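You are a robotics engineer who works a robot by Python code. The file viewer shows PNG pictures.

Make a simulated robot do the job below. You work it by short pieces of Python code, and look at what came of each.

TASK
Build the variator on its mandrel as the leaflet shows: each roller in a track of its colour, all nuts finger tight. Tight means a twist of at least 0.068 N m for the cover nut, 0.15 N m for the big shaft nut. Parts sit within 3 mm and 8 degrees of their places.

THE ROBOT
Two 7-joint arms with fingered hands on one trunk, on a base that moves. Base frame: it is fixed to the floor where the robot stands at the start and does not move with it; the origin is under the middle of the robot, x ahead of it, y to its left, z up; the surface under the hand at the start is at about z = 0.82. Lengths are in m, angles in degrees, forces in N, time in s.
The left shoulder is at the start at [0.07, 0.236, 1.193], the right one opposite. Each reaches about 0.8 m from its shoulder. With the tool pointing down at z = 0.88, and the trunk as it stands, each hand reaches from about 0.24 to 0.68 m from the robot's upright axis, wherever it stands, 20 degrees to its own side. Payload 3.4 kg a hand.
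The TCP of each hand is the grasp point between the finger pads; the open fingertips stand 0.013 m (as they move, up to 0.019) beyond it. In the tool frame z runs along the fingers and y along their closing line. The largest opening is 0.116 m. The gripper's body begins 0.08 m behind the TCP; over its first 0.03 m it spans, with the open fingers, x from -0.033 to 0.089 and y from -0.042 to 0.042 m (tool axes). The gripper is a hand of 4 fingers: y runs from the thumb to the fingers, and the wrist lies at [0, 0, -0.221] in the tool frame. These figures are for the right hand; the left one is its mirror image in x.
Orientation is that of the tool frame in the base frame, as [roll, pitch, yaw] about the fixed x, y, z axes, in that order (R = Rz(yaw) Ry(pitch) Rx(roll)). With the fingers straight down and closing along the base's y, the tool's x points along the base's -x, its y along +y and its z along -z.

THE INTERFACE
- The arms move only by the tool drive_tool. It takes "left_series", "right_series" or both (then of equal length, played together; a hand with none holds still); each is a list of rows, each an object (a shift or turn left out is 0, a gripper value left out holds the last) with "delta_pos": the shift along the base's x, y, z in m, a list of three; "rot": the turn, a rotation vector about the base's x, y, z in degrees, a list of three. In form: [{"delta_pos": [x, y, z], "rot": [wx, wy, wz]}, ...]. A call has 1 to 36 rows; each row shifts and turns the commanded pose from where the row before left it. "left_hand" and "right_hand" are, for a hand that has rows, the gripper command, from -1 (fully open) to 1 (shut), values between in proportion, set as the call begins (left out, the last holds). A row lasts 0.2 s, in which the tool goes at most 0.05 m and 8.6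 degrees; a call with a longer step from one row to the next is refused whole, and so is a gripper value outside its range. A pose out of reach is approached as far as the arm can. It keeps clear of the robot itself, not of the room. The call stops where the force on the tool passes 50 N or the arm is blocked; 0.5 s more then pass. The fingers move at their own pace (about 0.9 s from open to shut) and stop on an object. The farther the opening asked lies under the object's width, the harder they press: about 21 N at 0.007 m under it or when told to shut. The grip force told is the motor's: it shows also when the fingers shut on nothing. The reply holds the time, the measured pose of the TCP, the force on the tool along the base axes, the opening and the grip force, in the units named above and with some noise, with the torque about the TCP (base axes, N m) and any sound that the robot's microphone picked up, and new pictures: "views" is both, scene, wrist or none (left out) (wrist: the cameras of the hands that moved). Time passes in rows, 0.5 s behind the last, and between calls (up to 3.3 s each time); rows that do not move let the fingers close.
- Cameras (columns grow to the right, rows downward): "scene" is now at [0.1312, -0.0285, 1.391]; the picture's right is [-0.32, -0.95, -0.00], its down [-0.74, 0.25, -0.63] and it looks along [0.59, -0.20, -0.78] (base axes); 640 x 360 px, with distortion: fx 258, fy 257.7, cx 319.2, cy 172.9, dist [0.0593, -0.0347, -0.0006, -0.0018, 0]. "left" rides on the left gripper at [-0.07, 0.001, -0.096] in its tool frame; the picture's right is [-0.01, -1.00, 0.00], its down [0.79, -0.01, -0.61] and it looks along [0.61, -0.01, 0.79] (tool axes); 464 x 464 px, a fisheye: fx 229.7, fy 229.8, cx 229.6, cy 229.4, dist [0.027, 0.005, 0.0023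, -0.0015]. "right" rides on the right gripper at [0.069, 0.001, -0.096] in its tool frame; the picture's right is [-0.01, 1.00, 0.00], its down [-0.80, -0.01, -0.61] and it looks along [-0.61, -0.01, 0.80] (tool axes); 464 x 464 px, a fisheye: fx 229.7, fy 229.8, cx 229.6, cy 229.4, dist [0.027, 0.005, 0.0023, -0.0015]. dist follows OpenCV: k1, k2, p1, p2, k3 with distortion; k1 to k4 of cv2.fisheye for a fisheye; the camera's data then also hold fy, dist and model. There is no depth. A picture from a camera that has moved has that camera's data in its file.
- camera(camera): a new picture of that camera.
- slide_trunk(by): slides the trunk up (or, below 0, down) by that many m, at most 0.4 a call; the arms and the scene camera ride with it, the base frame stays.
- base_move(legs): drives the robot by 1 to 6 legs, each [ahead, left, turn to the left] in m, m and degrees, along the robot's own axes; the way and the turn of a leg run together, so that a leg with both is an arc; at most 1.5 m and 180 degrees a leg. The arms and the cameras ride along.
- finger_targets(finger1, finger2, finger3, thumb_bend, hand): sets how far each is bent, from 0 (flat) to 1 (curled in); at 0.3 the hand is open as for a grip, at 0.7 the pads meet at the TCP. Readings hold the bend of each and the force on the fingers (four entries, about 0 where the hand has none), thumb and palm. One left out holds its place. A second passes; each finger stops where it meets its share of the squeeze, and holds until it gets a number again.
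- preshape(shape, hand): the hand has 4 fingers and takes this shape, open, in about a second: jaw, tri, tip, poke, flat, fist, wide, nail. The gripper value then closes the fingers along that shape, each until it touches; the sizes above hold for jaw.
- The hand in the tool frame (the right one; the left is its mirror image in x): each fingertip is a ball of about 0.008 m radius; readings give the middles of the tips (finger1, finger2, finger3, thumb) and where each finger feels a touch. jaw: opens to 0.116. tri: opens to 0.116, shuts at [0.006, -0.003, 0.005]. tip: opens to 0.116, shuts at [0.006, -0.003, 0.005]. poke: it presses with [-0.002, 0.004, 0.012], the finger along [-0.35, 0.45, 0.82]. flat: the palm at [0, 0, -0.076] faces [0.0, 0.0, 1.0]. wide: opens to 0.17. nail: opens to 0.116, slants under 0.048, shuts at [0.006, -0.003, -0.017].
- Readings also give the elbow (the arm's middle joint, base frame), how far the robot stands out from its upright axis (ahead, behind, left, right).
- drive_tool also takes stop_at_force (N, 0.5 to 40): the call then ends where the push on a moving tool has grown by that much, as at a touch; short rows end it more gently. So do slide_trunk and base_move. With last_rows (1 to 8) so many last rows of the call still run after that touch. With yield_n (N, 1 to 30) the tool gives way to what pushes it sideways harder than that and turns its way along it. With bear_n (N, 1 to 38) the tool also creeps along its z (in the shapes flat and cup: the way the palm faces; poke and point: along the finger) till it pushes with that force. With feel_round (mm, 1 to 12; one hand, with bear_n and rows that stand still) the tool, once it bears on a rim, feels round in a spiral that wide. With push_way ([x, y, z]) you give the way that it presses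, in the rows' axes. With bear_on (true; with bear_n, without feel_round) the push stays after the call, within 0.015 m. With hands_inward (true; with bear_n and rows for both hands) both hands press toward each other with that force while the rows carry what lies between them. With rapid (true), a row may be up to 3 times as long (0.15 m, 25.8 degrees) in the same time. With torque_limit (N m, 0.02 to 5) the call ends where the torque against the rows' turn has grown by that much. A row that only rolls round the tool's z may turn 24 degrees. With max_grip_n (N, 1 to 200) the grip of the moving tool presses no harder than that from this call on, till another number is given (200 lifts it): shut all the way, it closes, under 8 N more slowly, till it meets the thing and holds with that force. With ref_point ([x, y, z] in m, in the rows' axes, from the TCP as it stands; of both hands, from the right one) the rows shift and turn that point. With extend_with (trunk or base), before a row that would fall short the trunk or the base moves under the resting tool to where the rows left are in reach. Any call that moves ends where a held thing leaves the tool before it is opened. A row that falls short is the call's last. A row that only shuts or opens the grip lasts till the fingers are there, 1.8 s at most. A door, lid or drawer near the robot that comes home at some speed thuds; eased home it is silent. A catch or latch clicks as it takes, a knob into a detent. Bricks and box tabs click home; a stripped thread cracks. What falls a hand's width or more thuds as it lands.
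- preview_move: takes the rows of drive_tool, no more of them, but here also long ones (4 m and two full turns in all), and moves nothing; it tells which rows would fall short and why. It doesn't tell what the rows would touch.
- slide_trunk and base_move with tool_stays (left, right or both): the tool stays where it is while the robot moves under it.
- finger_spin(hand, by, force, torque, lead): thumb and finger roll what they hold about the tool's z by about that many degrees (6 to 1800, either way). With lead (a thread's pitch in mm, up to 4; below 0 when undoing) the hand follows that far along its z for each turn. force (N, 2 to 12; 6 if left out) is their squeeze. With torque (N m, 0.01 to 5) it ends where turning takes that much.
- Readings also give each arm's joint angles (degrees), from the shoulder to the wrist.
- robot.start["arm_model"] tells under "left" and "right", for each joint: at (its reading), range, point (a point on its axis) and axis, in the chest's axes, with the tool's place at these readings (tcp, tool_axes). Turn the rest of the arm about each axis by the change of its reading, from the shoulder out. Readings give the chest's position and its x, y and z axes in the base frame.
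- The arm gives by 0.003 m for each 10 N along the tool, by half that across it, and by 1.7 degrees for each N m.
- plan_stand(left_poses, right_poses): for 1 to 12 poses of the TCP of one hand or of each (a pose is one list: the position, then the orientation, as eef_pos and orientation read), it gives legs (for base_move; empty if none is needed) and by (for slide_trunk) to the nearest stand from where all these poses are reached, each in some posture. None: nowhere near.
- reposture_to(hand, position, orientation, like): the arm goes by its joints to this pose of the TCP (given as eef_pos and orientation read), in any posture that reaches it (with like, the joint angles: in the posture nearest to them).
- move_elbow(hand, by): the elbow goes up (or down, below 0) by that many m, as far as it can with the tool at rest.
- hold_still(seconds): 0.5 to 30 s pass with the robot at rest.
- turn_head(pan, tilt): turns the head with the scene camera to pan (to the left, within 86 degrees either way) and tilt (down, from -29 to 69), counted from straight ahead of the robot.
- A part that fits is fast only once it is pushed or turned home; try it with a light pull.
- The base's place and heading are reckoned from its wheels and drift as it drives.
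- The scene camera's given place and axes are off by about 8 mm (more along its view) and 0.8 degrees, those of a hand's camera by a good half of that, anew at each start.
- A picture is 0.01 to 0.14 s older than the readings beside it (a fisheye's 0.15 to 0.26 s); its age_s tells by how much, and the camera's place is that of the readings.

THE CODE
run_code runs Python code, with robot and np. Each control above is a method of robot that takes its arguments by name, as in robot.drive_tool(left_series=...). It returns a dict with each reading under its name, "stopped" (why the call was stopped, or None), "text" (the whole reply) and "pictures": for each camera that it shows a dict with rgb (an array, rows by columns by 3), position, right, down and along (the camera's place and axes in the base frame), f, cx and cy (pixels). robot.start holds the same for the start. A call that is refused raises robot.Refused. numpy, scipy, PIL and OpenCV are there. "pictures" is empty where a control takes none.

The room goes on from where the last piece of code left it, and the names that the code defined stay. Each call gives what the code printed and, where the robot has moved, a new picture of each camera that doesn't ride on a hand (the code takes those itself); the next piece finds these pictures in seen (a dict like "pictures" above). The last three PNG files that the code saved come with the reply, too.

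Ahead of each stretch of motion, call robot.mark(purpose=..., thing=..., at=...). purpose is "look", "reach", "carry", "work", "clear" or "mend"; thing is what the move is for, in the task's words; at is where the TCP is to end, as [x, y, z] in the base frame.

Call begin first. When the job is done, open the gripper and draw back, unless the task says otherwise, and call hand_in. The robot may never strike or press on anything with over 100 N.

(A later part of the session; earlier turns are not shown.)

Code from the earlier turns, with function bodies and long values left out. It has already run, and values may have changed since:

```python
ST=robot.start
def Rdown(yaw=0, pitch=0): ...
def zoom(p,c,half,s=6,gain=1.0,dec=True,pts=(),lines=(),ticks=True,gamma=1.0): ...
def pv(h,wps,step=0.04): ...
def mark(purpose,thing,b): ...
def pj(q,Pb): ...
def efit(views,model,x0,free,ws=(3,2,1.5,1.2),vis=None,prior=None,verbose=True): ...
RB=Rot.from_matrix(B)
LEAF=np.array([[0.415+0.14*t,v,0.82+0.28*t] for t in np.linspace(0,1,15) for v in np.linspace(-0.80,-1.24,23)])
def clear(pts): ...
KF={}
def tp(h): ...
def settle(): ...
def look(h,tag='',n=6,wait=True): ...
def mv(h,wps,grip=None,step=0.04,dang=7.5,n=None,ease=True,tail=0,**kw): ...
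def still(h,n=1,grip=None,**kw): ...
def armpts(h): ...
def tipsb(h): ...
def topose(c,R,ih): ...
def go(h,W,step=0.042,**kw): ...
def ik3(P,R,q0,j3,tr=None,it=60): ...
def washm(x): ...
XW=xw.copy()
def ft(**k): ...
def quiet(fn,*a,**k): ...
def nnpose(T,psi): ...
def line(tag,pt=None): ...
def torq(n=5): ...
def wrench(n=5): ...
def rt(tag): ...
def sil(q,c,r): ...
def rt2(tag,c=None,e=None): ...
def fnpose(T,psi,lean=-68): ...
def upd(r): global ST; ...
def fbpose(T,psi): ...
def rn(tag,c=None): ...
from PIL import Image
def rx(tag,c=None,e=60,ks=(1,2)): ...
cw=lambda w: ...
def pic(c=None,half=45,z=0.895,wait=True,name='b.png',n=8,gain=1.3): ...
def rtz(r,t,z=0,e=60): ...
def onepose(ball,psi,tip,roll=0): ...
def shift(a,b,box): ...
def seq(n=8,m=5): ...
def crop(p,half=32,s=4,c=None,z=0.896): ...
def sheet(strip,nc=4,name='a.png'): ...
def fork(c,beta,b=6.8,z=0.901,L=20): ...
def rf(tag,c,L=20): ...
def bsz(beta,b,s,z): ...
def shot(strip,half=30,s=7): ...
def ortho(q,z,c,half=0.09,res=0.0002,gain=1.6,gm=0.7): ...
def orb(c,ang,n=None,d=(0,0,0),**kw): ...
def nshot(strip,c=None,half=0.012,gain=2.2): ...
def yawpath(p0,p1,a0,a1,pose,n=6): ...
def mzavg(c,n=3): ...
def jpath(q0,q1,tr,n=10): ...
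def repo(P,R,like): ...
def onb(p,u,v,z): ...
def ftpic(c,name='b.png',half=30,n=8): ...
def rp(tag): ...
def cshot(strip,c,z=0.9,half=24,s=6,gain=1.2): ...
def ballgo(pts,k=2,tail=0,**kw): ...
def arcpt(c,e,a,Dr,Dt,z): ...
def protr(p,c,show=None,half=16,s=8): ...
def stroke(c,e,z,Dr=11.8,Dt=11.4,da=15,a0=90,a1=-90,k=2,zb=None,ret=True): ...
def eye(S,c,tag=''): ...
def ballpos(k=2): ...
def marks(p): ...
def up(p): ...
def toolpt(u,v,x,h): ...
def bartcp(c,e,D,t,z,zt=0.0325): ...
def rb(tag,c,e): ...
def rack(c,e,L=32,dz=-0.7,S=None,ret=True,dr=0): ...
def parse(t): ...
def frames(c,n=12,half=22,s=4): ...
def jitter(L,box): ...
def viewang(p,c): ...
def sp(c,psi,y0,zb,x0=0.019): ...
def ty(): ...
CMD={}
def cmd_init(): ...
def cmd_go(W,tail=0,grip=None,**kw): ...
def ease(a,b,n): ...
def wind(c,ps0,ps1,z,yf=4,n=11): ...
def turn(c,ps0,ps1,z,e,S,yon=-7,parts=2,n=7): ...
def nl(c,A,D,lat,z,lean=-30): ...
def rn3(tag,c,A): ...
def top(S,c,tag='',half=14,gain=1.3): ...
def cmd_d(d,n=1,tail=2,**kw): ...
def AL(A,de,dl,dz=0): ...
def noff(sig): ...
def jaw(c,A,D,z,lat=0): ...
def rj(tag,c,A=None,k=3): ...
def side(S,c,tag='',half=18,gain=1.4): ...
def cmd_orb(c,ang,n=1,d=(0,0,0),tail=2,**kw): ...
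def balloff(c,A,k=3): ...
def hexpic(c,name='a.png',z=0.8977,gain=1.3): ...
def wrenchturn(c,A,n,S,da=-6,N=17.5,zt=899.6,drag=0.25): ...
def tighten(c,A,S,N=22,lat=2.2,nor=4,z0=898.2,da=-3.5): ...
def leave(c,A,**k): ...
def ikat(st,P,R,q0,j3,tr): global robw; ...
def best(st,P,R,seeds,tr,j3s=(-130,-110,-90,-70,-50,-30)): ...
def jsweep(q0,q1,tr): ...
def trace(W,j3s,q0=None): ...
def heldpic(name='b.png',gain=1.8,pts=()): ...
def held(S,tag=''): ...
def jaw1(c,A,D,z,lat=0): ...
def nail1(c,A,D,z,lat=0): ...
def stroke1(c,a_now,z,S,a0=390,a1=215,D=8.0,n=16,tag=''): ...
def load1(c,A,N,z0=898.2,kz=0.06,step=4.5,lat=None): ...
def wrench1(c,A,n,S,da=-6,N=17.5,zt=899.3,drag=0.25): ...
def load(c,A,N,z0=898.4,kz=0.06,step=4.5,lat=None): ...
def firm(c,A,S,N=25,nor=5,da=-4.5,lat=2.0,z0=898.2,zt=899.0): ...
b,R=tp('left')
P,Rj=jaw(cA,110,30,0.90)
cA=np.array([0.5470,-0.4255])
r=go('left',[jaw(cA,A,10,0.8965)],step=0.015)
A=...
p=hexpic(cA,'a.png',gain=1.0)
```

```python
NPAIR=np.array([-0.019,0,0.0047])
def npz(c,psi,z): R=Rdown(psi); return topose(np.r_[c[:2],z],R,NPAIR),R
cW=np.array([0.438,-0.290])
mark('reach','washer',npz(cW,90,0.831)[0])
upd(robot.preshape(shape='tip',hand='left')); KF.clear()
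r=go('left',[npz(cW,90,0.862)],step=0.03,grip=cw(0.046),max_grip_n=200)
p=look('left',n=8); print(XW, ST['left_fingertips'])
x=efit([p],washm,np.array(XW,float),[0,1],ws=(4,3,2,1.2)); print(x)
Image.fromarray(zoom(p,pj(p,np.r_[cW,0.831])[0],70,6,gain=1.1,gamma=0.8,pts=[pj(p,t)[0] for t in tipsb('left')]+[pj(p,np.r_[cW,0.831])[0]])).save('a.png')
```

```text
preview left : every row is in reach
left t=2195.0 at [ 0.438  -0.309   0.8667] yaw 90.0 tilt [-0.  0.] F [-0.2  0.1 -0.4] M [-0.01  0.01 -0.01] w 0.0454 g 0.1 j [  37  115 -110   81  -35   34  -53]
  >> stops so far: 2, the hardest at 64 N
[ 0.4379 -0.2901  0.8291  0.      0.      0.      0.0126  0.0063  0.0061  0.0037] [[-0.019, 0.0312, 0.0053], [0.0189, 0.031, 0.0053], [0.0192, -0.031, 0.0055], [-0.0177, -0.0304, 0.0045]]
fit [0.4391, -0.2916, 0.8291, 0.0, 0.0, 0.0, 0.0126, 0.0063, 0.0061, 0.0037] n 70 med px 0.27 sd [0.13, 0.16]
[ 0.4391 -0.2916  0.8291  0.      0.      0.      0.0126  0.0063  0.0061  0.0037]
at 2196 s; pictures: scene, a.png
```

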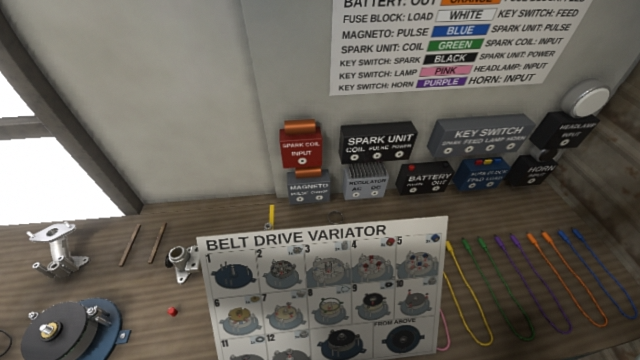

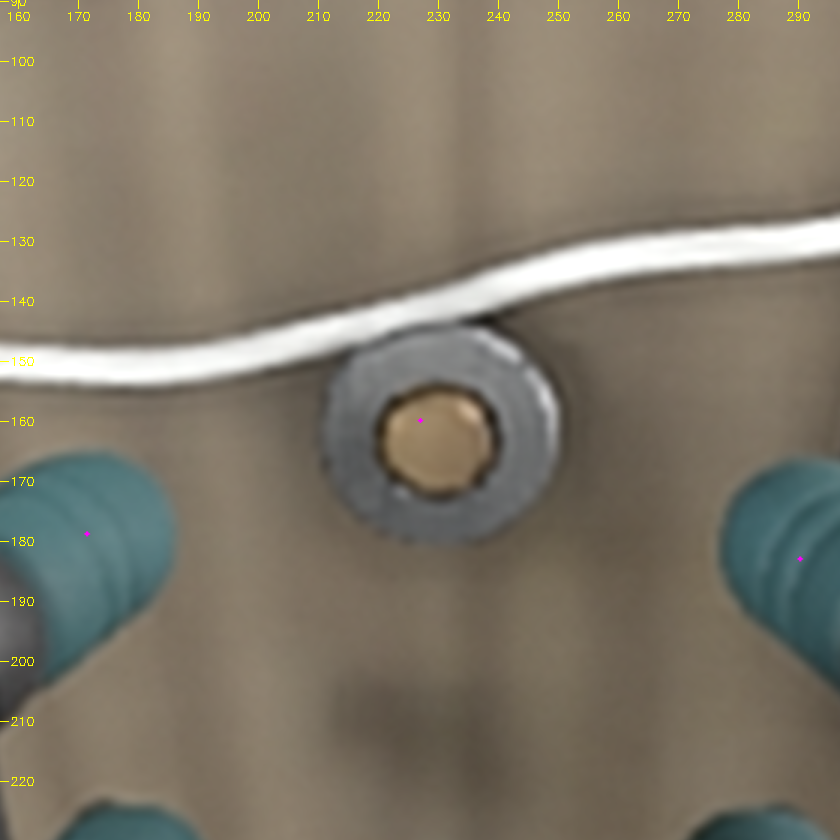

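```python
cW=x[:2].copy()
r=go('left',[npz(cW,90,0.836)],step=0.012,grip=cw(0.036))
r=mv('left',[npz(cW,90,0.8285)],step=0.002,stop_at_force=3)
print(tipsb('left'))
r=still('left',1,grip=1,max_grip_n=6); r=still('left',4)
print(ST['left_finger forces'],ST['left_fingertips'],ST.get('left_touch'))
p=look('left',n=6); Image.fromarray(zoom(p,(231,185),60,7,gain=1.1,gamma=0.8)).save('a.png')
```

```text
preview left : every row is in reach
left t=2196.8 at [ 0.4391 -0.3106  0.8407] yaw 90.0 tilt [-0. -0.] F [ 0.3 -0.2  0.1] M [-0.01  0.02  0.02] w 0.0359 g 0.0 j [  39  111 -114   79  -32   32  -54]
  >> stops so far: 2, the hardest at 64 N
left t=2198.2 at [ 0.4391 -0.3106  0.8332] yaw 90.0 tilt [-0.  0.] F [-0.2  1.2  1.4] M [ 0.07  0.05 -0.03] w 0.0361 g 0.0 j [  40  110 -116   78  -31   32  -55]
  >> stops so far: 2, the hardest at 64 N
[[ 0.4135 -0.2911  0.8289]
 [ 0.4131 -0.3295  0.8278]
 [ 0.4652 -0.3298  0.8283]
 [ 0.465  -0.2927  0.828 ]]
left t=2200.5 at [ 0.4391 -0.3106  0.8332] yaw 90.0 tilt [-0.  0.] F [1.  0.3 3.6] M [-0.07  0.   -0.09] w 0.0134 g 6.2 j [  40  110 -116   78  -31   32  -55]
  >> stops so far: 2, the hardest at 64 N
left t=2201.4 at [ 0.4391 -0.3106  0.8332] yaw 90.0 tilt [-0.  0.] F [ 1.4 -0.9  3.5] M [-0.05 -0.02 -0.03] w 0.0119 g 5.9 j [  40  110 -116   78  -31   32  -55]
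  >> stops so far: 2, the hardest at 64 N
[3.3, 0.0, 0.1, 0.0, 5.1, 0.1] [[-0.0191, 0.0179, 0.0031], [0.0189, 0.0058, 0.0061], [0.0188, -0.005, 0.0052], [-0.0178, -0.018, 0.0045]] [[-0.0198, 0.0122, 0.0026], None, None, [-0.017, -0.0119, 0.0042]]
at 2202 s; pictures: scene, a.png
```

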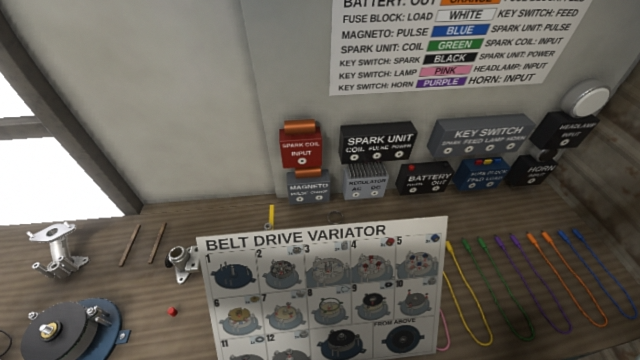

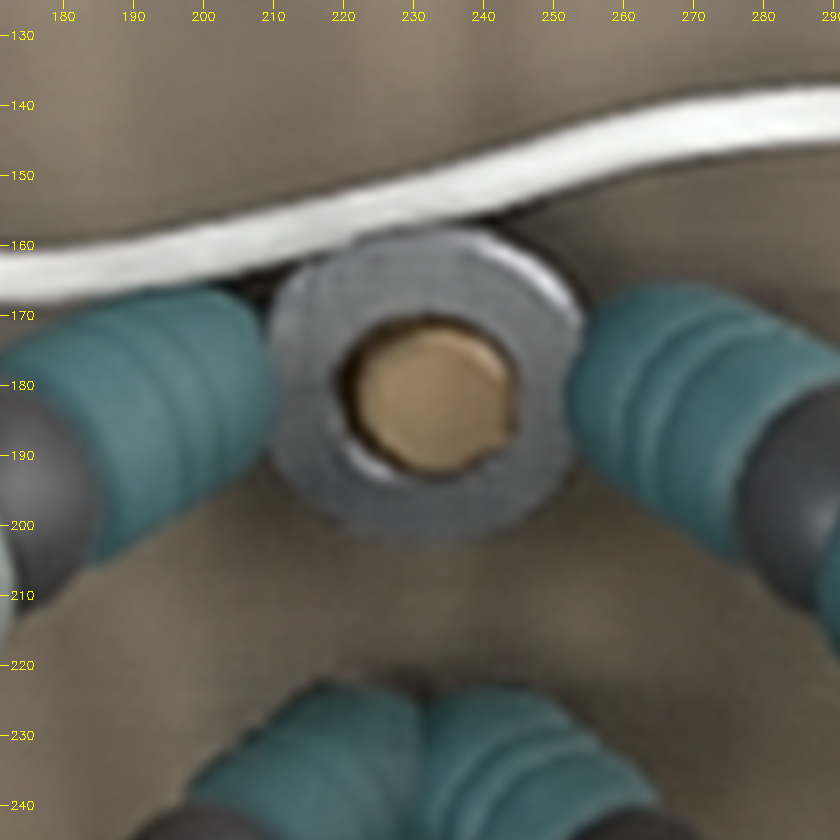

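```python
cS=np.array([0.5148,-0.4820])
mark('carry','washer',npz(cS,90,0.912)[0])
r=mv('left',[npz(cW,90,0.845)],step=0.004)
print(ST['left_finger forces'])
if ST['left_finger forces'][0]>1 and not ST['stopped']:
    r=go('left',[npz(cW+[0.008,-0.015],90,0.90),npz(cW+[0.03,-0.07],90,0.942),npz(cS+[-0.008,0.02],90,0.942),npz(cS,90,0.933)],step=0.02)
print(ST['left_finger forces'],ST['left_fingertips'],ST.get('left_touch')); print(tipsb('left'))
p=look('left',n=6); Image.fromarray(zoom(p,(231,180),40,11,gain=1.1,gamma=0.8,pts=[pj(p,np.r_[cS,0.9207])[0],pj(p,np.r_[cS,0.904])[0]])).save('a.png')
```

```text
left t=2203.2 at [ 0.4391 -0.3106  0.8497] yaw 90.0 tilt [-0. -0.] F [ 0.1 -0.4 -0.6] M [-0.06 -0.01 -0.01] w 0.0113 g 6.1 j [  38  112 -113   80  -33   32  -54]
  >> stops so far: 2, the hardest at 64 N
[4.1, 0.0, 0.0, 0.1, 4.0, 0.0]
preview left : every row is in reach
left t=2206.8 at [ 0.5148 -0.501   0.9377] yaw 90.0 tilt [-0. -0.] F [-0.1  0.2 -0.6] M [ 0.    0.   -0.03] w 0.0112 g 5.8 j [  1 136 -67 125 -53  21  -6]
  >> stops so far: 2, the hardest at 64 N
[4.0, 0.0, 0.0, 0.0, 3.9, 0.0] [[-0.0192, 0.0186, 0.0039], [0.0197, 0.0057, 0.0062], [0.0188, -0.005, 0.0052], [-0.0191, -0.0176, 0.0044]] [[-0.0193, 0.0134, 0.0028], None, None, [-0.0183, -0.011, 0.0038]]
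[[ 0.4962 -0.4818  0.9338]
 [ 0.5091 -0.5207  0.9315]
 [ 0.5198 -0.5198  0.9325]
 [ 0.5324 -0.4819  0.9333]]
at 2207 s; pictures: scene, a.png
```

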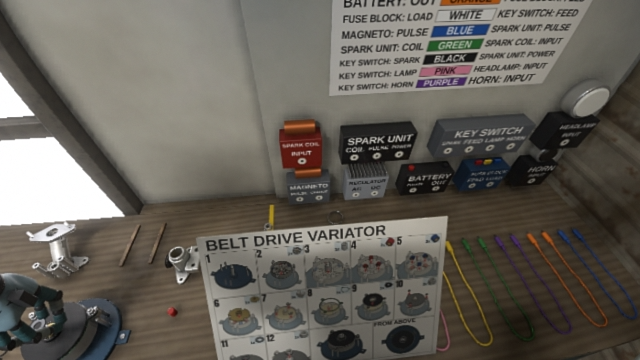

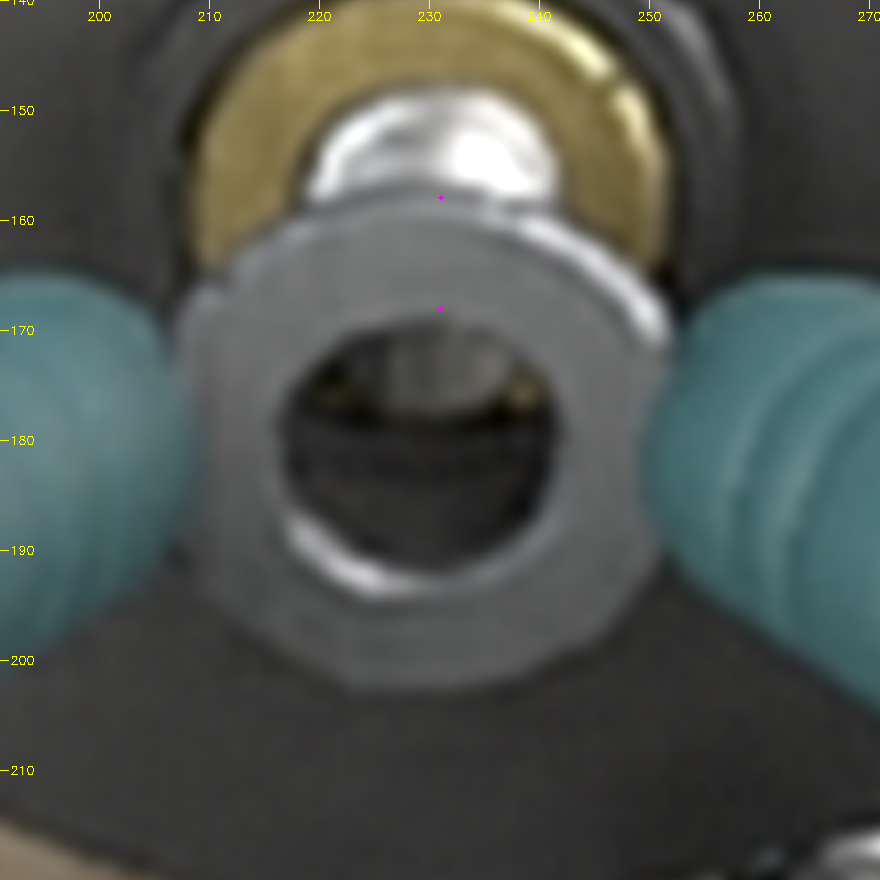

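```python
h=onb(p,229,180.7,0.9352); s1=onb(p,230.3,168,0.9207); s2=onb(p,230.3,158.5,0.904); print(h,s1,s2)
d=0.5*(s1+s2)[:2]-h[:2]; print(d); d=np.clip(d,-0.003,0.003)
cT=cS+d
r=mv('left',[npz(cT,90,0.924),npz(cT,90,0.9125)],step=0.0025,stop_at_force=2.5)
print(ST['left_finger forces']); print(tipsb('left'))
p=look('left',n=6); Image.fromarray(zoom(p,(231,180),40,11,gain=1.1,gamma=0.8)).save('a.png')
```

```text
[ 0.5138 -0.483   0.9352] [ 0.5144 -0.482   0.9207] [ 0.5143 -0.4824  0.904 ]
[0.0006 0.0008]
left t=2209.8 at [ 0.5154 -0.5002  0.9172] yaw 90.0 tilt [-0.  0.] F [-1.1 -1.1  0.7] M [-0.01  0.01 -0.02] w 0.0111 g 6.6 j [ -3 132 -66 122 -54  18  -4]
  >> stops so far: 2, the hardest at 64 N
[4.0, 0.1, 0.0, 0.0, 3.7, 0.1]
[[ 0.4968 -0.481   0.9133]
 [ 0.5097 -0.5199  0.911 ]
 [ 0.5204 -0.519   0.912 ]
 [ 0.5318 -0.4822  0.9132]]
at 2210 s; pictures: scene, a.png
```

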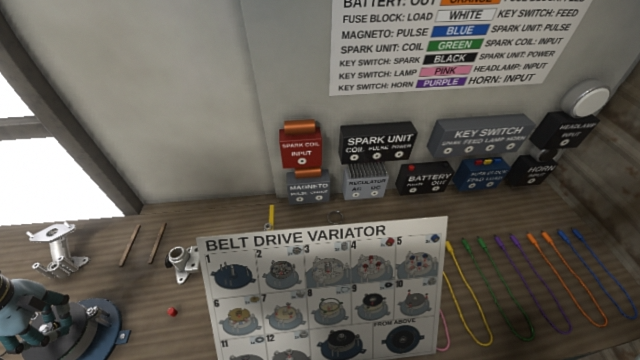

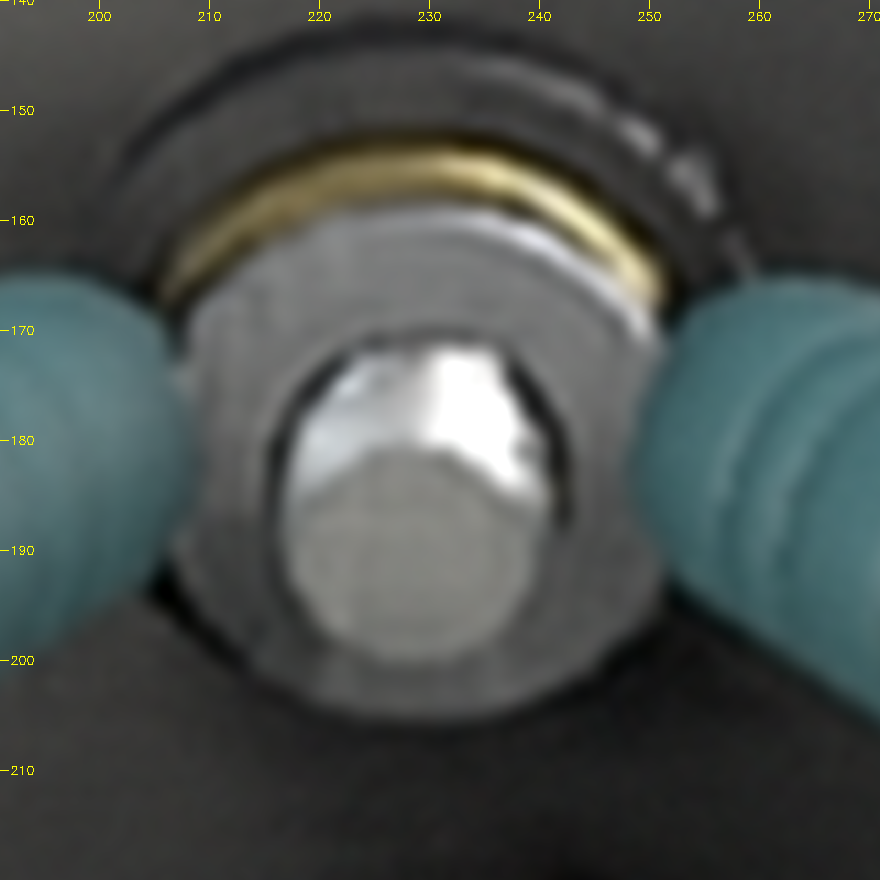

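```python
r=mv('left',[npz(cT,90,0.908)],step=0.002,stop_at_force=2)
mark('clear','washer',npz(cT,90,0.96)[0])
r=still('left',4,grip=cw(0.04),max_grip_n=200)
r=go('left',[npz(cT,90,0.955)],step=0.02)
p=look('left',n=6); Image.fromarray(zoom(p,pj(p,np.r_[cS,0.906])[0],40,11,gain=1.1,gamma=0.8)).save('a.png')
print(onb(p,*pj(p,np.r_[cS,0.9207])[0],0.9207), LEAF)
cN=np.array([0.753,-0.860])
for j3 in (-60,-80,-100):
    print(j3); trace([npz([0.60,-0.58],90,0.96),npz([0.70,-0.72],90,0.96),npz(cN,90,0.90),npz(cN,90,0.83)],[j3,j3])
```

```text
left t=2211.7 at [ 0.5166 -0.5007  0.9154] yaw 90.1 tilt [-0.2  0.2] F [0.3 0.6 1.8] M [ 0.02 -0.    0.  ] w 0.0059 g 5.6 j [ -4 132 -66 123 -55  18  -4] STOP: stopped in row 4 (left hand): the force on the tool changed by as much as was asked; the commanded pose now lies on the row's line, as far along as the tool got
  >> stops so far: 2, the hardest at 64 N
left t=2213.2 at [ 0.5166 -0.5007  0.9154] yaw 90.1 tilt [-0.2  0.2] F [ 0.3 -0.1 -0.6] M [-0.02 -0.01  0.02] w 0.0395 g 0.1 j [ -2 132 -67 122 -54  18  -5]
  >> stops so far: 2, the hardest at 64 N
preview left : every row is in reach
left t=2214.5 at [ 0.5154 -0.5002  0.9597] yaw 90.0 tilt [-0. -0.] F [ 0.3 -0.1 -0.6] M [0.   0.   0.02] w 0.0398 g 0.0 j [  6 139 -69 126 -50  25 -10]
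  >> stops so far: 2, the hardest at 64 N
[ 0.5148 -0.482   0.9207] [[ 0.415 -0.8    0.82 ]
 [ 0.415 -0.82   0.82 ]
 [ 0.415 -0.84   0.82 ]
 ...
 [ 0.555 -1.2    1.1  ]
 [ 0.555 -1.22   1.1  ]
 [ 0.555 -1.24   1.1  ]]
-60
[35, 112, -60, 124, -87, 62, 33] m 20 e 0.000 tcp [ 0.6   -0.599  0.965] wrist [ 0.6   -0.599  1.186] clear 0.173
[53, 71, -60, 108, -102, 88, 50] m 27 e 0.000 tcp [ 0.7   -0.739  0.965] wrist [ 0.7   -0.739  1.186] clear 0.120
[54, 37, -60, 82, -119, 92, 53] m 23 e 0.000 tcp [ 0.753 -0.879  0.905] wrist [ 0.753 -0.879  1.126] clear 0.048
[48, 33, -60, 73, -124, 84, 49] m 31 e 0.000 tcp [ 0.753 -0.879  0.835] wrist [ 0.753 -0.879  1.056] clear 0.033
-80
[61, 109, -80, 124, -93, 70, 33] m 20 e 0.000 tcp [ 0.6   -0.599  0.965] wrist [ 0.6   -0.599  1.186] clear 0.173
[70, 73, -80, 108, -98, 83, 51] m 32 e 0.000 tcp [ 0.7   -0.739  0.965] wrist [ 0.7   -0.739  1.186] clear 0.123
[67, 41, -80, 82, -106, 82, 56] m 33 e 0.000 tcp [ 0.753 -0.879  0.905] wrist [ 0.753 -0.879  1.126] clear 0.068
[60, 36, -80, 73, -111, 75, 53] m 40 e 0.000 tcp [ 0.753 -0.879  0.835] wrist [ 0.753 -0.879  1.056] clear 0.045
-100
[85, 109, -100, 124, -97, 77, 33] m 20 e 0.000 tcp [ 0.6   -0.599  0.965] wrist [ 0.6   -0.599  1.186] clear 0.173
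[88, 73, -100, 108, -94, 79, 51] m 36 e 0.000 tcp [ 0.7   -0.739  0.965] wrist [ 0.7   -0.739  1.186] clear 0.125
[81, 41, -100, 82, -95, 73, 58] m 42 e 0.000 tcp [ 0.753 -0.879  0.905] wrist [ 0.753 -0.879  1.126] clear 0.084
[72, 36, -100, 73, -98, 67, 56] m 47 e 0.000 tcp [ 0.753 -0.879  0.835] wrist [ 0.753 -0.879  1.056] clear 0.057
at 2215 s; pictures: scene, a.png
```

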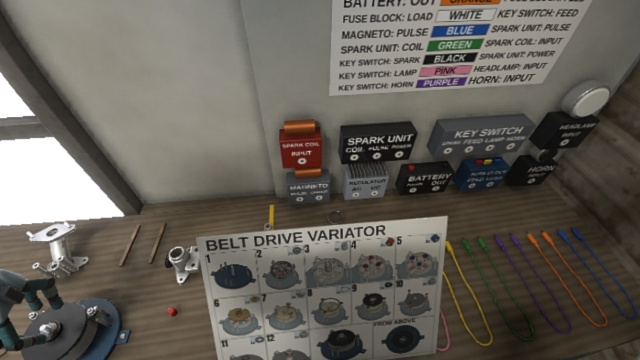

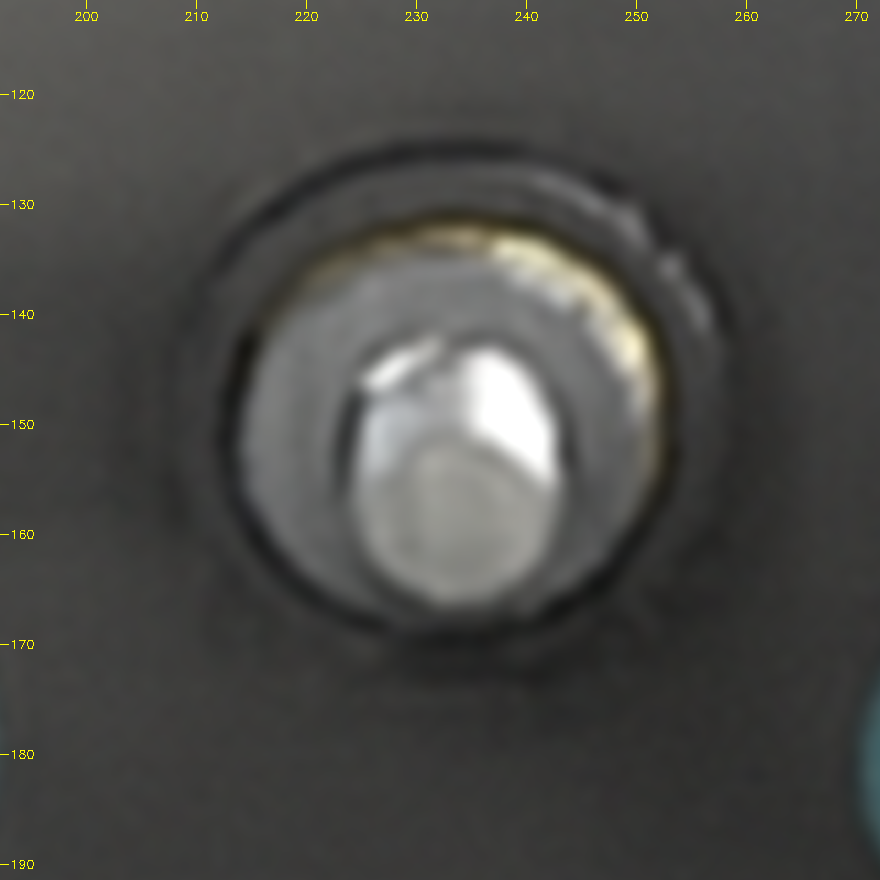

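```python
mark('reach','big shaft nut',npz(cN,90,0.832)[0])
r=go('left',[npz([0.60,-0.58],90,0.96),npz([0.71,-0.73],90,0.95),npz([0.745,-0.82],90,0.915)],step=0.04,grip=cw(0.045))
print('clear',clear(armpts('left')))
q=np.array(ST['left_joint angles']); trace([npz(cN,90,0.87),npz(cN,90,0.83)],[q[2],q[2]])
p=look('left',n=8); Image.fromarray(p['rgb']).save('c.png')
Image.fromarray(ortho(p,0.832,cN,0.03,0.03/300,1.2,0.75)).save('a.png')
```

```text
preview left : every row is in reach
left t=2218.7 at [ 0.745  -0.839   0.9197] yaw 90.0 tilt [-0.  0.] F [ 0.3 -0.  -0.3] M [-0.   -0.03  0.01] w 0.0446 g 0.0 j [-66 145  32  91 -65  49  52]
  >> stops so far: 2, the hardest at 64 N
clear 0.11968364523812712
[-75, 157, 32, 78, -58, 45, 51] m -10 e 0.000 tcp [ 0.753 -0.879  0.875] wrist [ 0.753 -0.879  1.096] clear 0.102
[-82, 159, 32, 73, -58, 43, 49] m -16 e 0.000 tcp [ 0.753 -0.879  0.835] wrist [ 0.753 -0.879  1.056] clear 0.082
at 2219 s; pictures: scene, c.png, a.png
```

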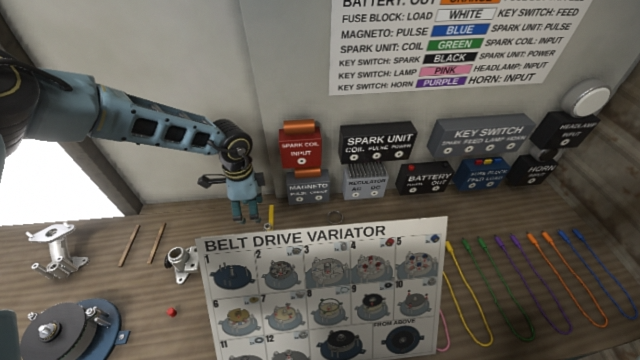

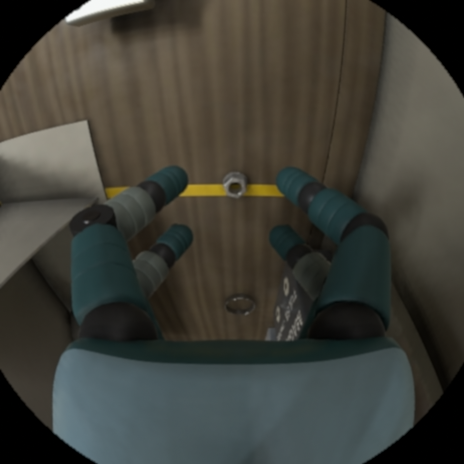

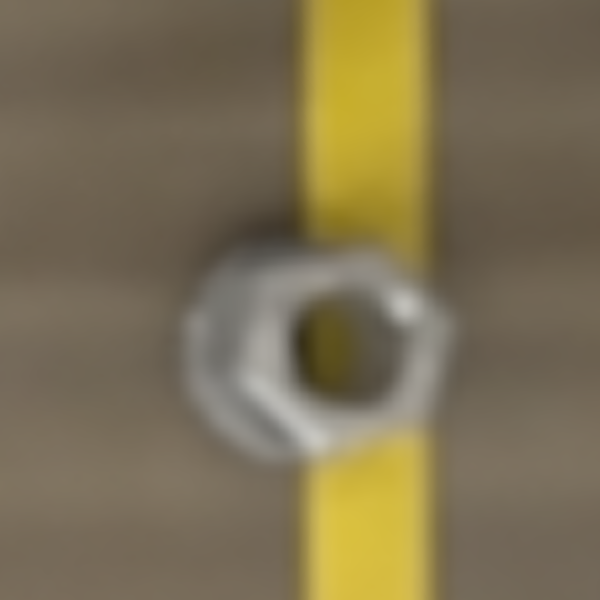

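```python
cN=np.array([0.7485,-0.865])
r=go('left',[npz(cN,107,0.85)],step=0.025,grip=cw(0.034))
print('clear',clear(armpts('left')))
p=look('left',n=8)
Image.fromarray(ortho(p,0.832,cN,0.02,0.02/300,1.2,0.75)).save('a.png')
pv('left',[npz(cN,107,0.8285)],0.02)
```

```text
preview left : left hand would fall short: row 1, 2, 3, 4, 5 (row 1: joint 1, 2 at its end (1 is at the shoulder); short by 0.005 m and 1.0 degrees; another posture of the arm reaches the last pose; with extend_with the robot looks for a place from which the rows are in reach)
NOT MOVED
clear 0.119662257761925
preview left : left hand would fall short: row 1, 2, 3, 4, 5, 6 (row 1: joint 1, 2 at its end (1 is at the shoulder); short by 0.004 m and 0.0 degrees; another posture of the arm reaches the last pose; with extend_with the robot looks for a place from which the rows are in reach)
at 2219 s; pictures: scene, a.png
```

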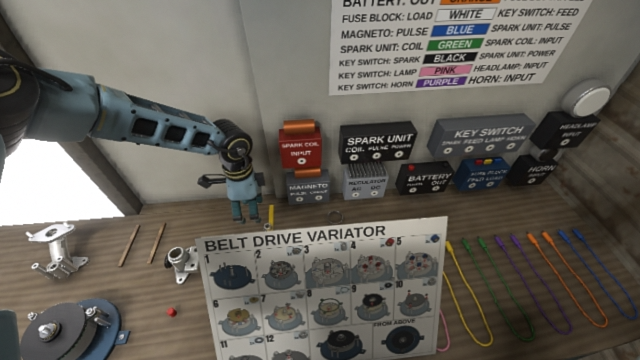

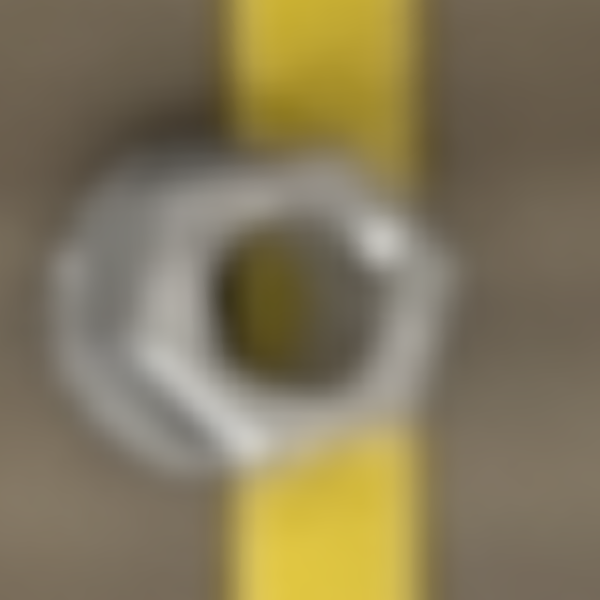

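```python
tr=ST['chest position'][2]; q=np.array(ST['left_joint angles'],float); b,R=tp('left'); print(tr,np.round(armpts('left'),3))
for P in ([0.745,-0.80,0.95],[0.72,-0.72,0.97]):
  for j3 in (-100,-70,-40):
    P_,R_=npz(P[:2],107,P[2]); q2,e_,m,pts=ik3(P_,R_,np.array([70,60,-80,90,-100,80,60.]),j3); sw=jsweep(q,q2,tr)
    print(P,np.round(q2),'elbow',np.round(pts[1],2),'sweep min',np.round(sw.min(0),2),'max',np.round(sw.max(0),2))
trace([(b,R)]*8,[32,-100])
def pvs(by):
    P_,R_=npz(cN,107,0.8285); 
    for j3 in (15,25,35,45):
        qq,e_,m,pts=ik3(P_,R_,q,j3,tr+by); print(by,np.round(qq),round(m),round(clear(pts),3))
pvs(-0.1); pvs(-0.16)
```

```text
1.2564 [[ 0.324 -0.738  1.256]
 [ 0.578 -0.66   1.329]
 [ 0.742 -0.833  1.14 ]]
[0.745, -0.8, 0.95] [  87.   53. -100.   91.  -92.   78.   71.] elbow [ 0.55 -0.6   1.24] sweep min [ 0.7  -0.83  0.9 ] max [ 0.79 -0.51  1.02]
[0.745, -0.8, 0.95] [  65.   52.  -70.   91. -105.   90.   69.] elbow [ 0.54 -0.6   1.18] sweep min [ 0.71 -0.83  0.91] max [ 0.79 -0.52  1.02]
[0.745, -0.8, 0.95] [  44.   43.  -40.   91. -122.  104.   63.] elbow [ 0.53 -0.62  1.12] sweep min [ 0.71 -0.83  0.91] max [ 0.79 -0.52  1.01]
[0.72, -0.72, 0.97] [  90.   70. -100.  101.  -92.   80.   65.] elbow [ 0.5  -0.54  1.25] sweep min [ 0.69 -0.83  0.92] max [ 0.78 -0.51  1.04]
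[0.72, -0.72, 0.97] [  64.   69.  -70.  101. -100.   88.   64.] elbow [ 0.5  -0.53  1.21] sweep min [ 0.7  -0.83  0.92] max [ 0.78 -0.52  1.03]
[0.72, -0.72, 0.97] [  41.   62.  -40.  101. -110.   98.   62.] elbow [ 0.49 -0.55  1.16] sweep min [ 0.7  -0.83  0.92] max [ 0.78 -0.54  1.02]
[-66, 146, 32, 89, -63, 49, 51] m -0 e 0.000 tcp [ 0.744 -0.836  0.919] wrist [ 0.744 -0.835  1.141] clear 0.119
[-59, 161, 13, 89, -36, 37, 36] m -14 e 0.000 tcp [ 0.744 -0.836  0.919] wrist [ 0.744 -0.835  1.141] clear 0.125
[-58, 181, -6, 89, 10, 33, 6] m -34 e 0.000 tcp [ 0.744 -0.836  0.919] wrist [ 0.744 -0.835  1.141] clear 0.123
[-63, 200, -25, 89, 50, 42, -19] m -53 e 0.000 tcp [ 0.744 -0.836  0.919] wrist [ 0.744 -0.835  1.141] clear 0.112
[-73, 213, -43, 89, 72, 55, -29] m -66 e 0.000 tcp [ 0.744 -0.836  0.919] wrist [ 0.744 -0.835  1.141] clear 0.093
[-85, 220, -62, 89, 86, 66, -31] m -73 e 0.000 tcp [ 0.744 -0.836  0.919] wrist [ 0.744 -0.835  1.141] clear 0.069
[-98, 224, -81, 89, 96, 75, -31] m -77 e 0.000 tcp [ 0.744 -0.836  0.919] wrist [ 0.744 -0.835  1.141] clear 0.044
[-112, 224, -100, 89, 106, 84, -29] m -77 e 0.000 tcp [ 0.744 -0.836  0.919] wrist [ 0.744 -0.835  1.141] clear 0.016
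-0.1 [-60. 169.  15.  83. -29.  41.  54.] -22 0.07
-0.1 [-64. 160.  25.  83. -45.  46.  63.] -13 0.068
-0.1 [-68. 154.  35.  83. -58.  52.  69.] -7 0.065
-0.1 [-73. 148.  45.  83. -68.  58.  72.] -7 0.063
-0.16 [-52. 168.  15.  86. -27.  47.  52.] -21 0.052
-0.16 [-55. 159.  25.  86. -42.  52.  62.] -12 0.051
-0.16 [-59. 152.  35.  86. -55.  58.  68.] -5 0.052
-0.16 [-65. 147.  45.  86. -64.  63.  72.] 0 0.054
at 2219 s; pictures: none, as the robot has not moved
```

```python
mark('mend','big shaft nut',npz([0.66,-0.68],100,1.0)[0])
r=go('left',[npz([0.71,-0.73],90,0.955),npz([0.64,-0.63],90,0.99)],step=0.04)
q=np.array(ST['left_joint angles'],float); tr=ST['chest position'][2]
P_,R_=npz([0.67,-0.70],100,0.99); q2,e_,m,pts=ik3(P_,R_,np.array([90,70,-100,101,-92,80,60.]),-100); sw=jsweep(q,q2,tr); print(np.round(q2),m); print(np.round(sw,3))
if r is not None and sw[:,2].min()>0.945 and sw[:,0].max()<0.76: repo(P_,R_,q2); print(clear(armpts('left')))
```

```text
preview left : every row is in reach
left t=2221.3 at [ 0.64   -0.649   0.9947] yaw 90.0 tilt [-0.  0.] F [-0.5  1.2  0.3] M [0.   0.   0.04] w 0.0446 g 0.0 j [  2 114 -23 122 -78  60  40]
  >> stops so far: 2, the hardest at 64 N
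[  92.   81. -100.  116.  -93.   83.   61.] 28.486346034286996
[[ 0.635 -0.652  0.992]
 [ 0.634 -0.643  0.991]
 [ 0.633 -0.641  0.988]
 [ 0.634 -0.645  0.983]
 [ 0.635 -0.654  0.979]
 [ 0.638 -0.666  0.975]
 [ 0.642 -0.679  0.974]
 [ 0.648 -0.692  0.975]
 [ 0.655 -0.704  0.979]
 [ 0.663 -0.713  0.985]
 [ 0.673 -0.719  0.995]]
left t=2224.7 at [ 0.6734 -0.7194  0.9947] yaw 100.3 tilt [-0.2  0.1] F [-0.1  0.3 -0.1] M [ 0.02  0.01 -0.02] w 0.0446 g 0.1 j [ 85  82 -93 117 -94  84  62]
  >> stops so far: 2, the hardest at 64 N
0.13526836770472694
at 2225 s; pictures: scene
```

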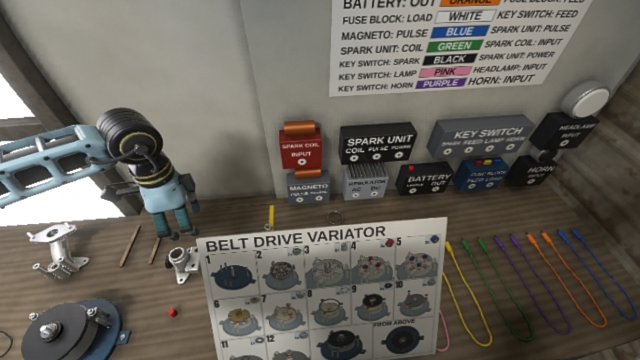

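```python
mark('reach','big shaft nut',npz(cN,107,0.829)[0])
r=go('left',[npz([0.73,-0.78],105,0.96),npz(cN+[0,0.01],107,0.90)],step=0.035,grip=cw(0.034))
c_=clear(armpts('left')); print('clear',c_)
if r is not None and c_>0.055:
    r=go('left',[npz(cN,107,0.85)],step=0.025); print('clear',clear(armpts('left')))
p=look('left',n=8)
Image.fromarray(ortho(p,0.832,cN,0.02,0.02/300,1.2,0.75)).save('a.png')
```

```text
preview left : every row is in reach
left t=2226.8 at [ 0.7541 -0.8732  0.9047] yaw 107.0 tilt [-0. -0.] F [-0.3 -0.4 -0.2] M [ 0.   -0.01 -0.03] w 0.0337 g 0.0 j [ 78  44 -96  84 -97  74  75]
  >> stops so far: 2, the hardest at 64 N
clear 0.0864532966087145
preview left : every row is in reach
left t=2228.2 at [ 0.7541 -0.8832  0.8547] yaw 107.0 tilt [-0. -0.] F [-0.9  0.3 -0.3] M [-0.04 -0.01  0.01] w 0.0337 g 0.0 j [  73   39  -98   77 -100   69   74]
  >> stops so far: 2, the hardest at 64 N
clear 0.0649385861934267
at 2229 s; pictures: scene, a.png
```

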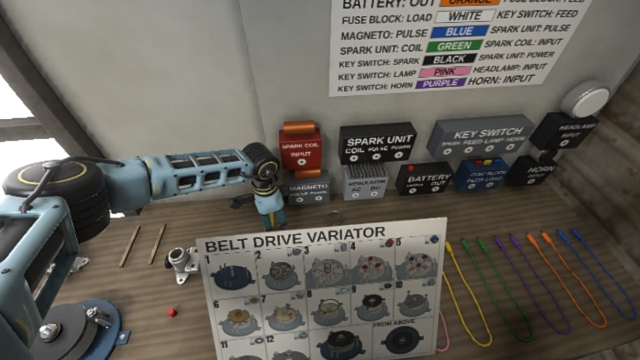

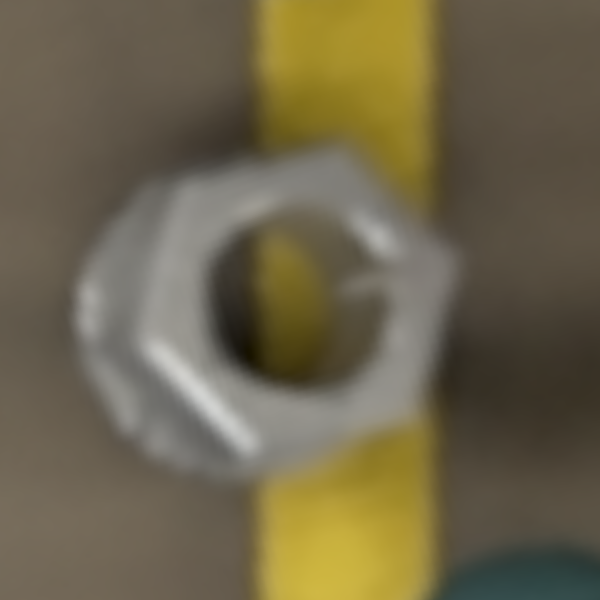

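```python
r=go('left',[npz(cN,104,0.835)],step=0.012)
r=mv('left',[npz(cN,104,0.829)],step=0.002,stop_at_force=3)
r=still('left',1,grip=1,max_grip_n=10); r=still('left',2)
print(ST['left_finger forces'],ST['left_fingertips'],ST.get('left_touch'))
mark('carry','big shaft nut',npz(cS,150,0.925)[0])
if min(ST['left_finger forces'][0],ST['left_finger forces'][4])>2:
    r=mv('left',[npz(cN,104,0.85)],step=0.006)
print(ST['left_finger forces'],ST['left_fingertips'],ST.get('left_touch'))
p=look('left',n=6); Image.fromarray(zoom(p,(231,180),40,11,gain=1.1,gamma=0.8)).save('a.png')
```

```text
preview left : every row is in reach
left t=2229.7 at [ 0.7531 -0.8834  0.8397] yaw 104.0 tilt [-0. -0.] F [-0.1  0.4 -0.5] M [-0.01 -0.    0.04] w 0.0337 g 0.0 j [  73   38 -100   76  -99   67   72]
  >> stops so far: 2, the hardest at 64 N
left t=2230.9 at [ 0.7531 -0.8834  0.8337] yaw 104.0 tilt [-0. -0.] F [-1.3  0.5 -0.4] M [ 0.03 -0.    0.  ] w 0.0337 g 0.0 j [  72   37 -100   75  -99   66   72]
  >> stops so far: 2, the hardest at 64 N
left t=2232.4 at [ 0.7531 -0.8834  0.8337] yaw 104.0 tilt [-0. -0.] F [ 0.  -0.9  1.1] M [ 0.02 -0.01  0.04] w 0.0113 g 3.4 j [  72   37 -100   75  -99   66   72]
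  >> stops so far: 2, the hardest at 64 N
left t=2233.1 at [ 0.7531 -0.8834  0.8337] yaw 104.0 tilt [-0. -0.] F [-0.4 -0.1 -0.3] M [0.03 0.01 0.04] w 0.0095 g 10.1 j [  72   37 -100   75  -99   66   72]
  >> stops so far: 2, the hardest at 64 N
[8.6, 0.0, 0.1, 0.0, 8.6, 0.0] [[-0.0191, 0.0157, 0.0035], [0.0196, 0.0071, 0.0047], [0.0181, -0.0028, 0.0048], [-0.0176, -0.0149, 0.0043]] [[-0.0191, 0.009, 0.003], None, None, [-0.018, -0.0101, 0.0038]]
left t=2234.6 at [ 0.7531 -0.8834  0.8547] yaw 104.0 tilt [-0. -0.] F [ 0.2  0.7 -0.2] M [-0.01  0.02  0.02] w 0.0095 g 9.9 j [  74   39 -100   78  -99   68   73]
  >> stops so far: 2, the hardest at 64 N
[8.6, 0.1, 0.0, 0.0, 8.8, 0.1] [[-0.0191, 0.0157, 0.0035], [0.0196, 0.0071, 0.0047], [0.0189, -0.0038, 0.005], [-0.0176, -0.0149, 0.0043]] [[-0.0189, 0.0089, 0.0048], None, None, [-0.0184, -0.01, 0.0042]]
at 2235 s; pictures: scene, a.png
```

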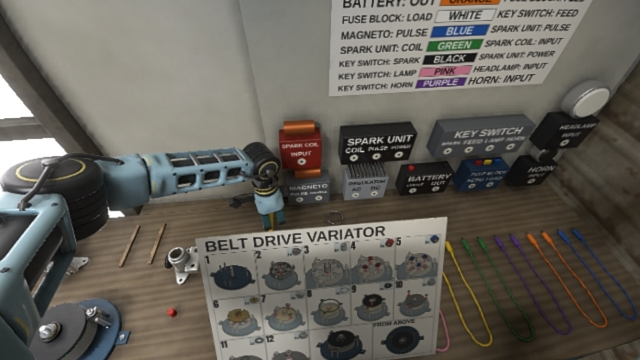

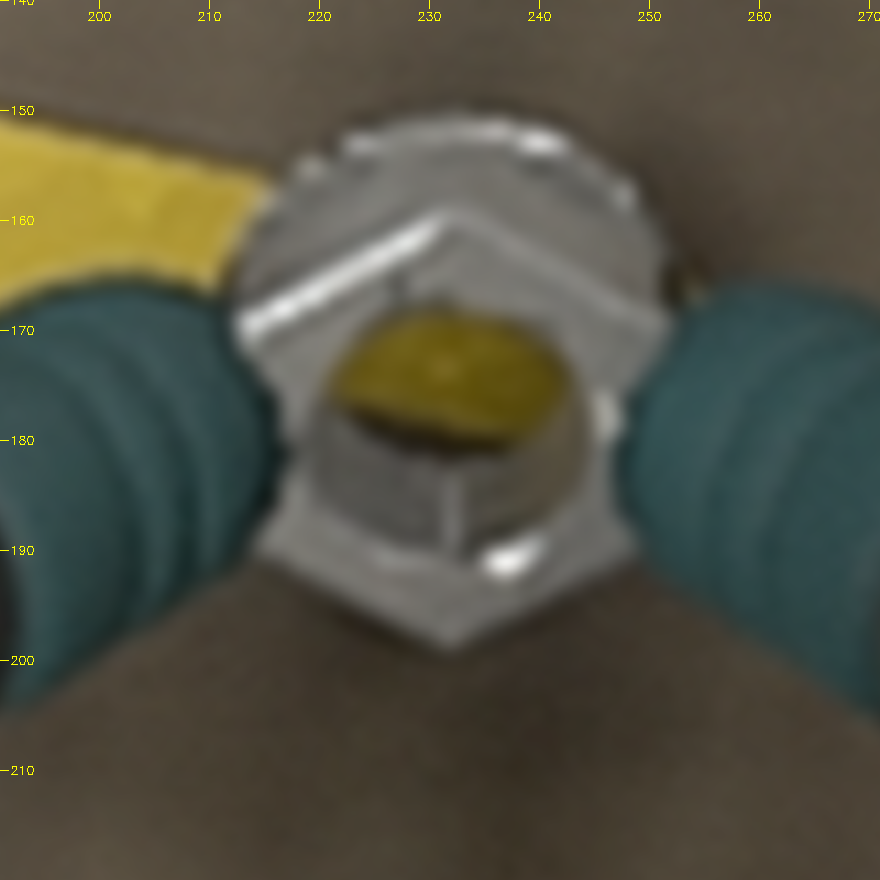

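```python
r=go('left',[npz(cN+[0,0.01],104,0.90),npz([0.73,-0.78],105,0.955),npz([0.65,-0.64],125,0.96),npz([0.57,-0.54],180,0.955),npz(cS,225,0.943),npz(cS,225,0.934)],step=0.03)
print(ST['left_finger forces'],ST['left_fingertips'],clear(armpts('left')))
p=look('left',n=6); Image.fromarray(zoom(p,(231,170),40,11,gain=1.1,gamma=0.8,pts=[pj(p,np.r_[cS,0.9207])[0],pj(p,np.r_[cS,0.9055])[0]])).save('a.png')
```

```text
preview left : every row is in reach
left t=2240.7 at [ 0.5282 -0.4686  0.9387] yaw -135.0 tilt [ 0. -0.] F [ 0.3 -0.3  0. ] M [-0.01 -0.   -0.05] w 0.0095 g 9.9 j [  84  129 -106  116  -96   70  139]
  >> stops so far: 2, the hardest at 64 N
[9.5, 0.0, 0.0, 0.0, 9.4, 0.0] [[-0.0191, 0.0157, 0.0035], [0.0196, 0.0071, 0.0047], [0.0189, -0.0038, 0.005], [-0.0176, -0.0149, 0.0043]] 0.2245190470362895
at 2241 s; pictures: scene, a.png
```

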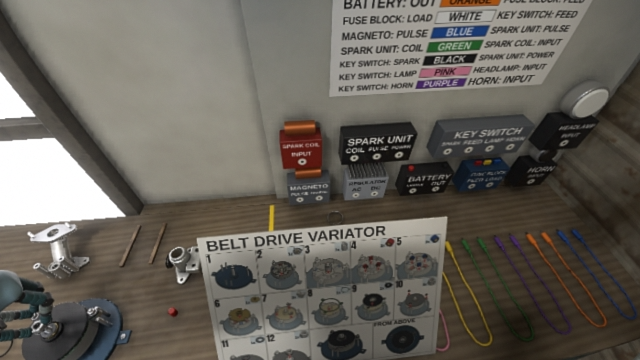

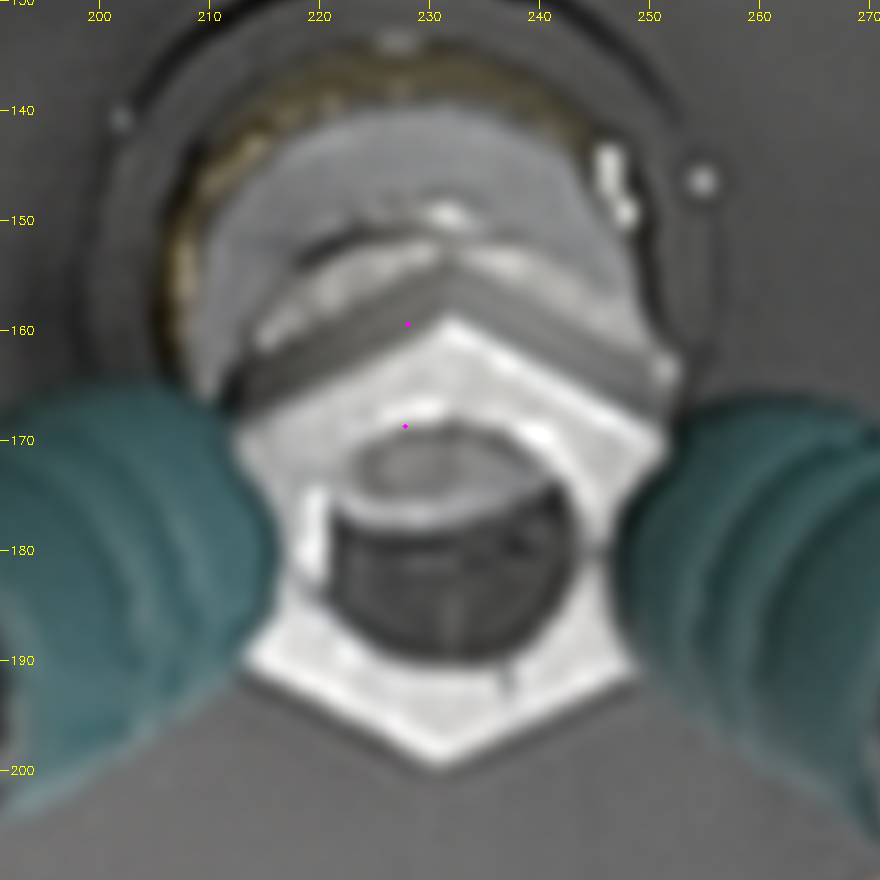

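```python
h=onb(p,231.5,179.7,0.9345); s2=onb(p,228.3,159,0.9055); print(h,s2)
d=np.clip(s2[:2]-h[:2],-0.003,0.003); cT=cS+d; print(d)
b,R=tp('left'); HOFF=(RB*R).inv().apply(np.r_[h[:2]-b[:2],0]); print(HOFF)
r=mv('left',[npz(cT,225,0.932),npz(cT,225,0.916)],step=0.002,stop_at_force=3)
print(ST['left_finger forces'],ST['left_fingertips']); print(tipsb('left'))
p=look('left',n=6); Image.fromarray(zoom(p,(231,175),40,11,gain=1.1,gamma=0.8)).save('a.png')
```

```text
[ 0.5136 -0.4804  0.9345] [ 0.5145 -0.4821  0.9055]
[ 0.0009 -0.0017]
[-0.0189  0.0002  0.    ]
left t=2243.2 at [ 0.5312 -0.471   0.9334] yaw -135.3 tilt [ 0.3 -0.1] F [-0.7  0.3  1.3] M [-0.02  0.01  0.02] w 0.0091 g 9.7 j [  84  128 -107  117  -96   68  140] STOP: stopped in row 8 (left hand): the force on the tool changed by as much as was asked; the commanded pose now lies on the row's line, as far along as the tool got
  >> stops so far: 2, the hardest at 64 N
[9.8, 0.0, 0.0, 0.0, 10.3, 0.0] [[-0.0193, 0.0155, 0.0054], [0.0196, 0.0071, 0.0047], [0.0189, -0.0038, 0.005], [-0.0179, -0.0141, 0.0045]]
[[ 0.5284 -0.4956  0.928 ]
 [ 0.5502 -0.4623  0.9287]
 [ 0.542  -0.455   0.9284]
 [ 0.5086 -0.4736  0.9288]]
at 2244 s; pictures: scene, a.png
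```

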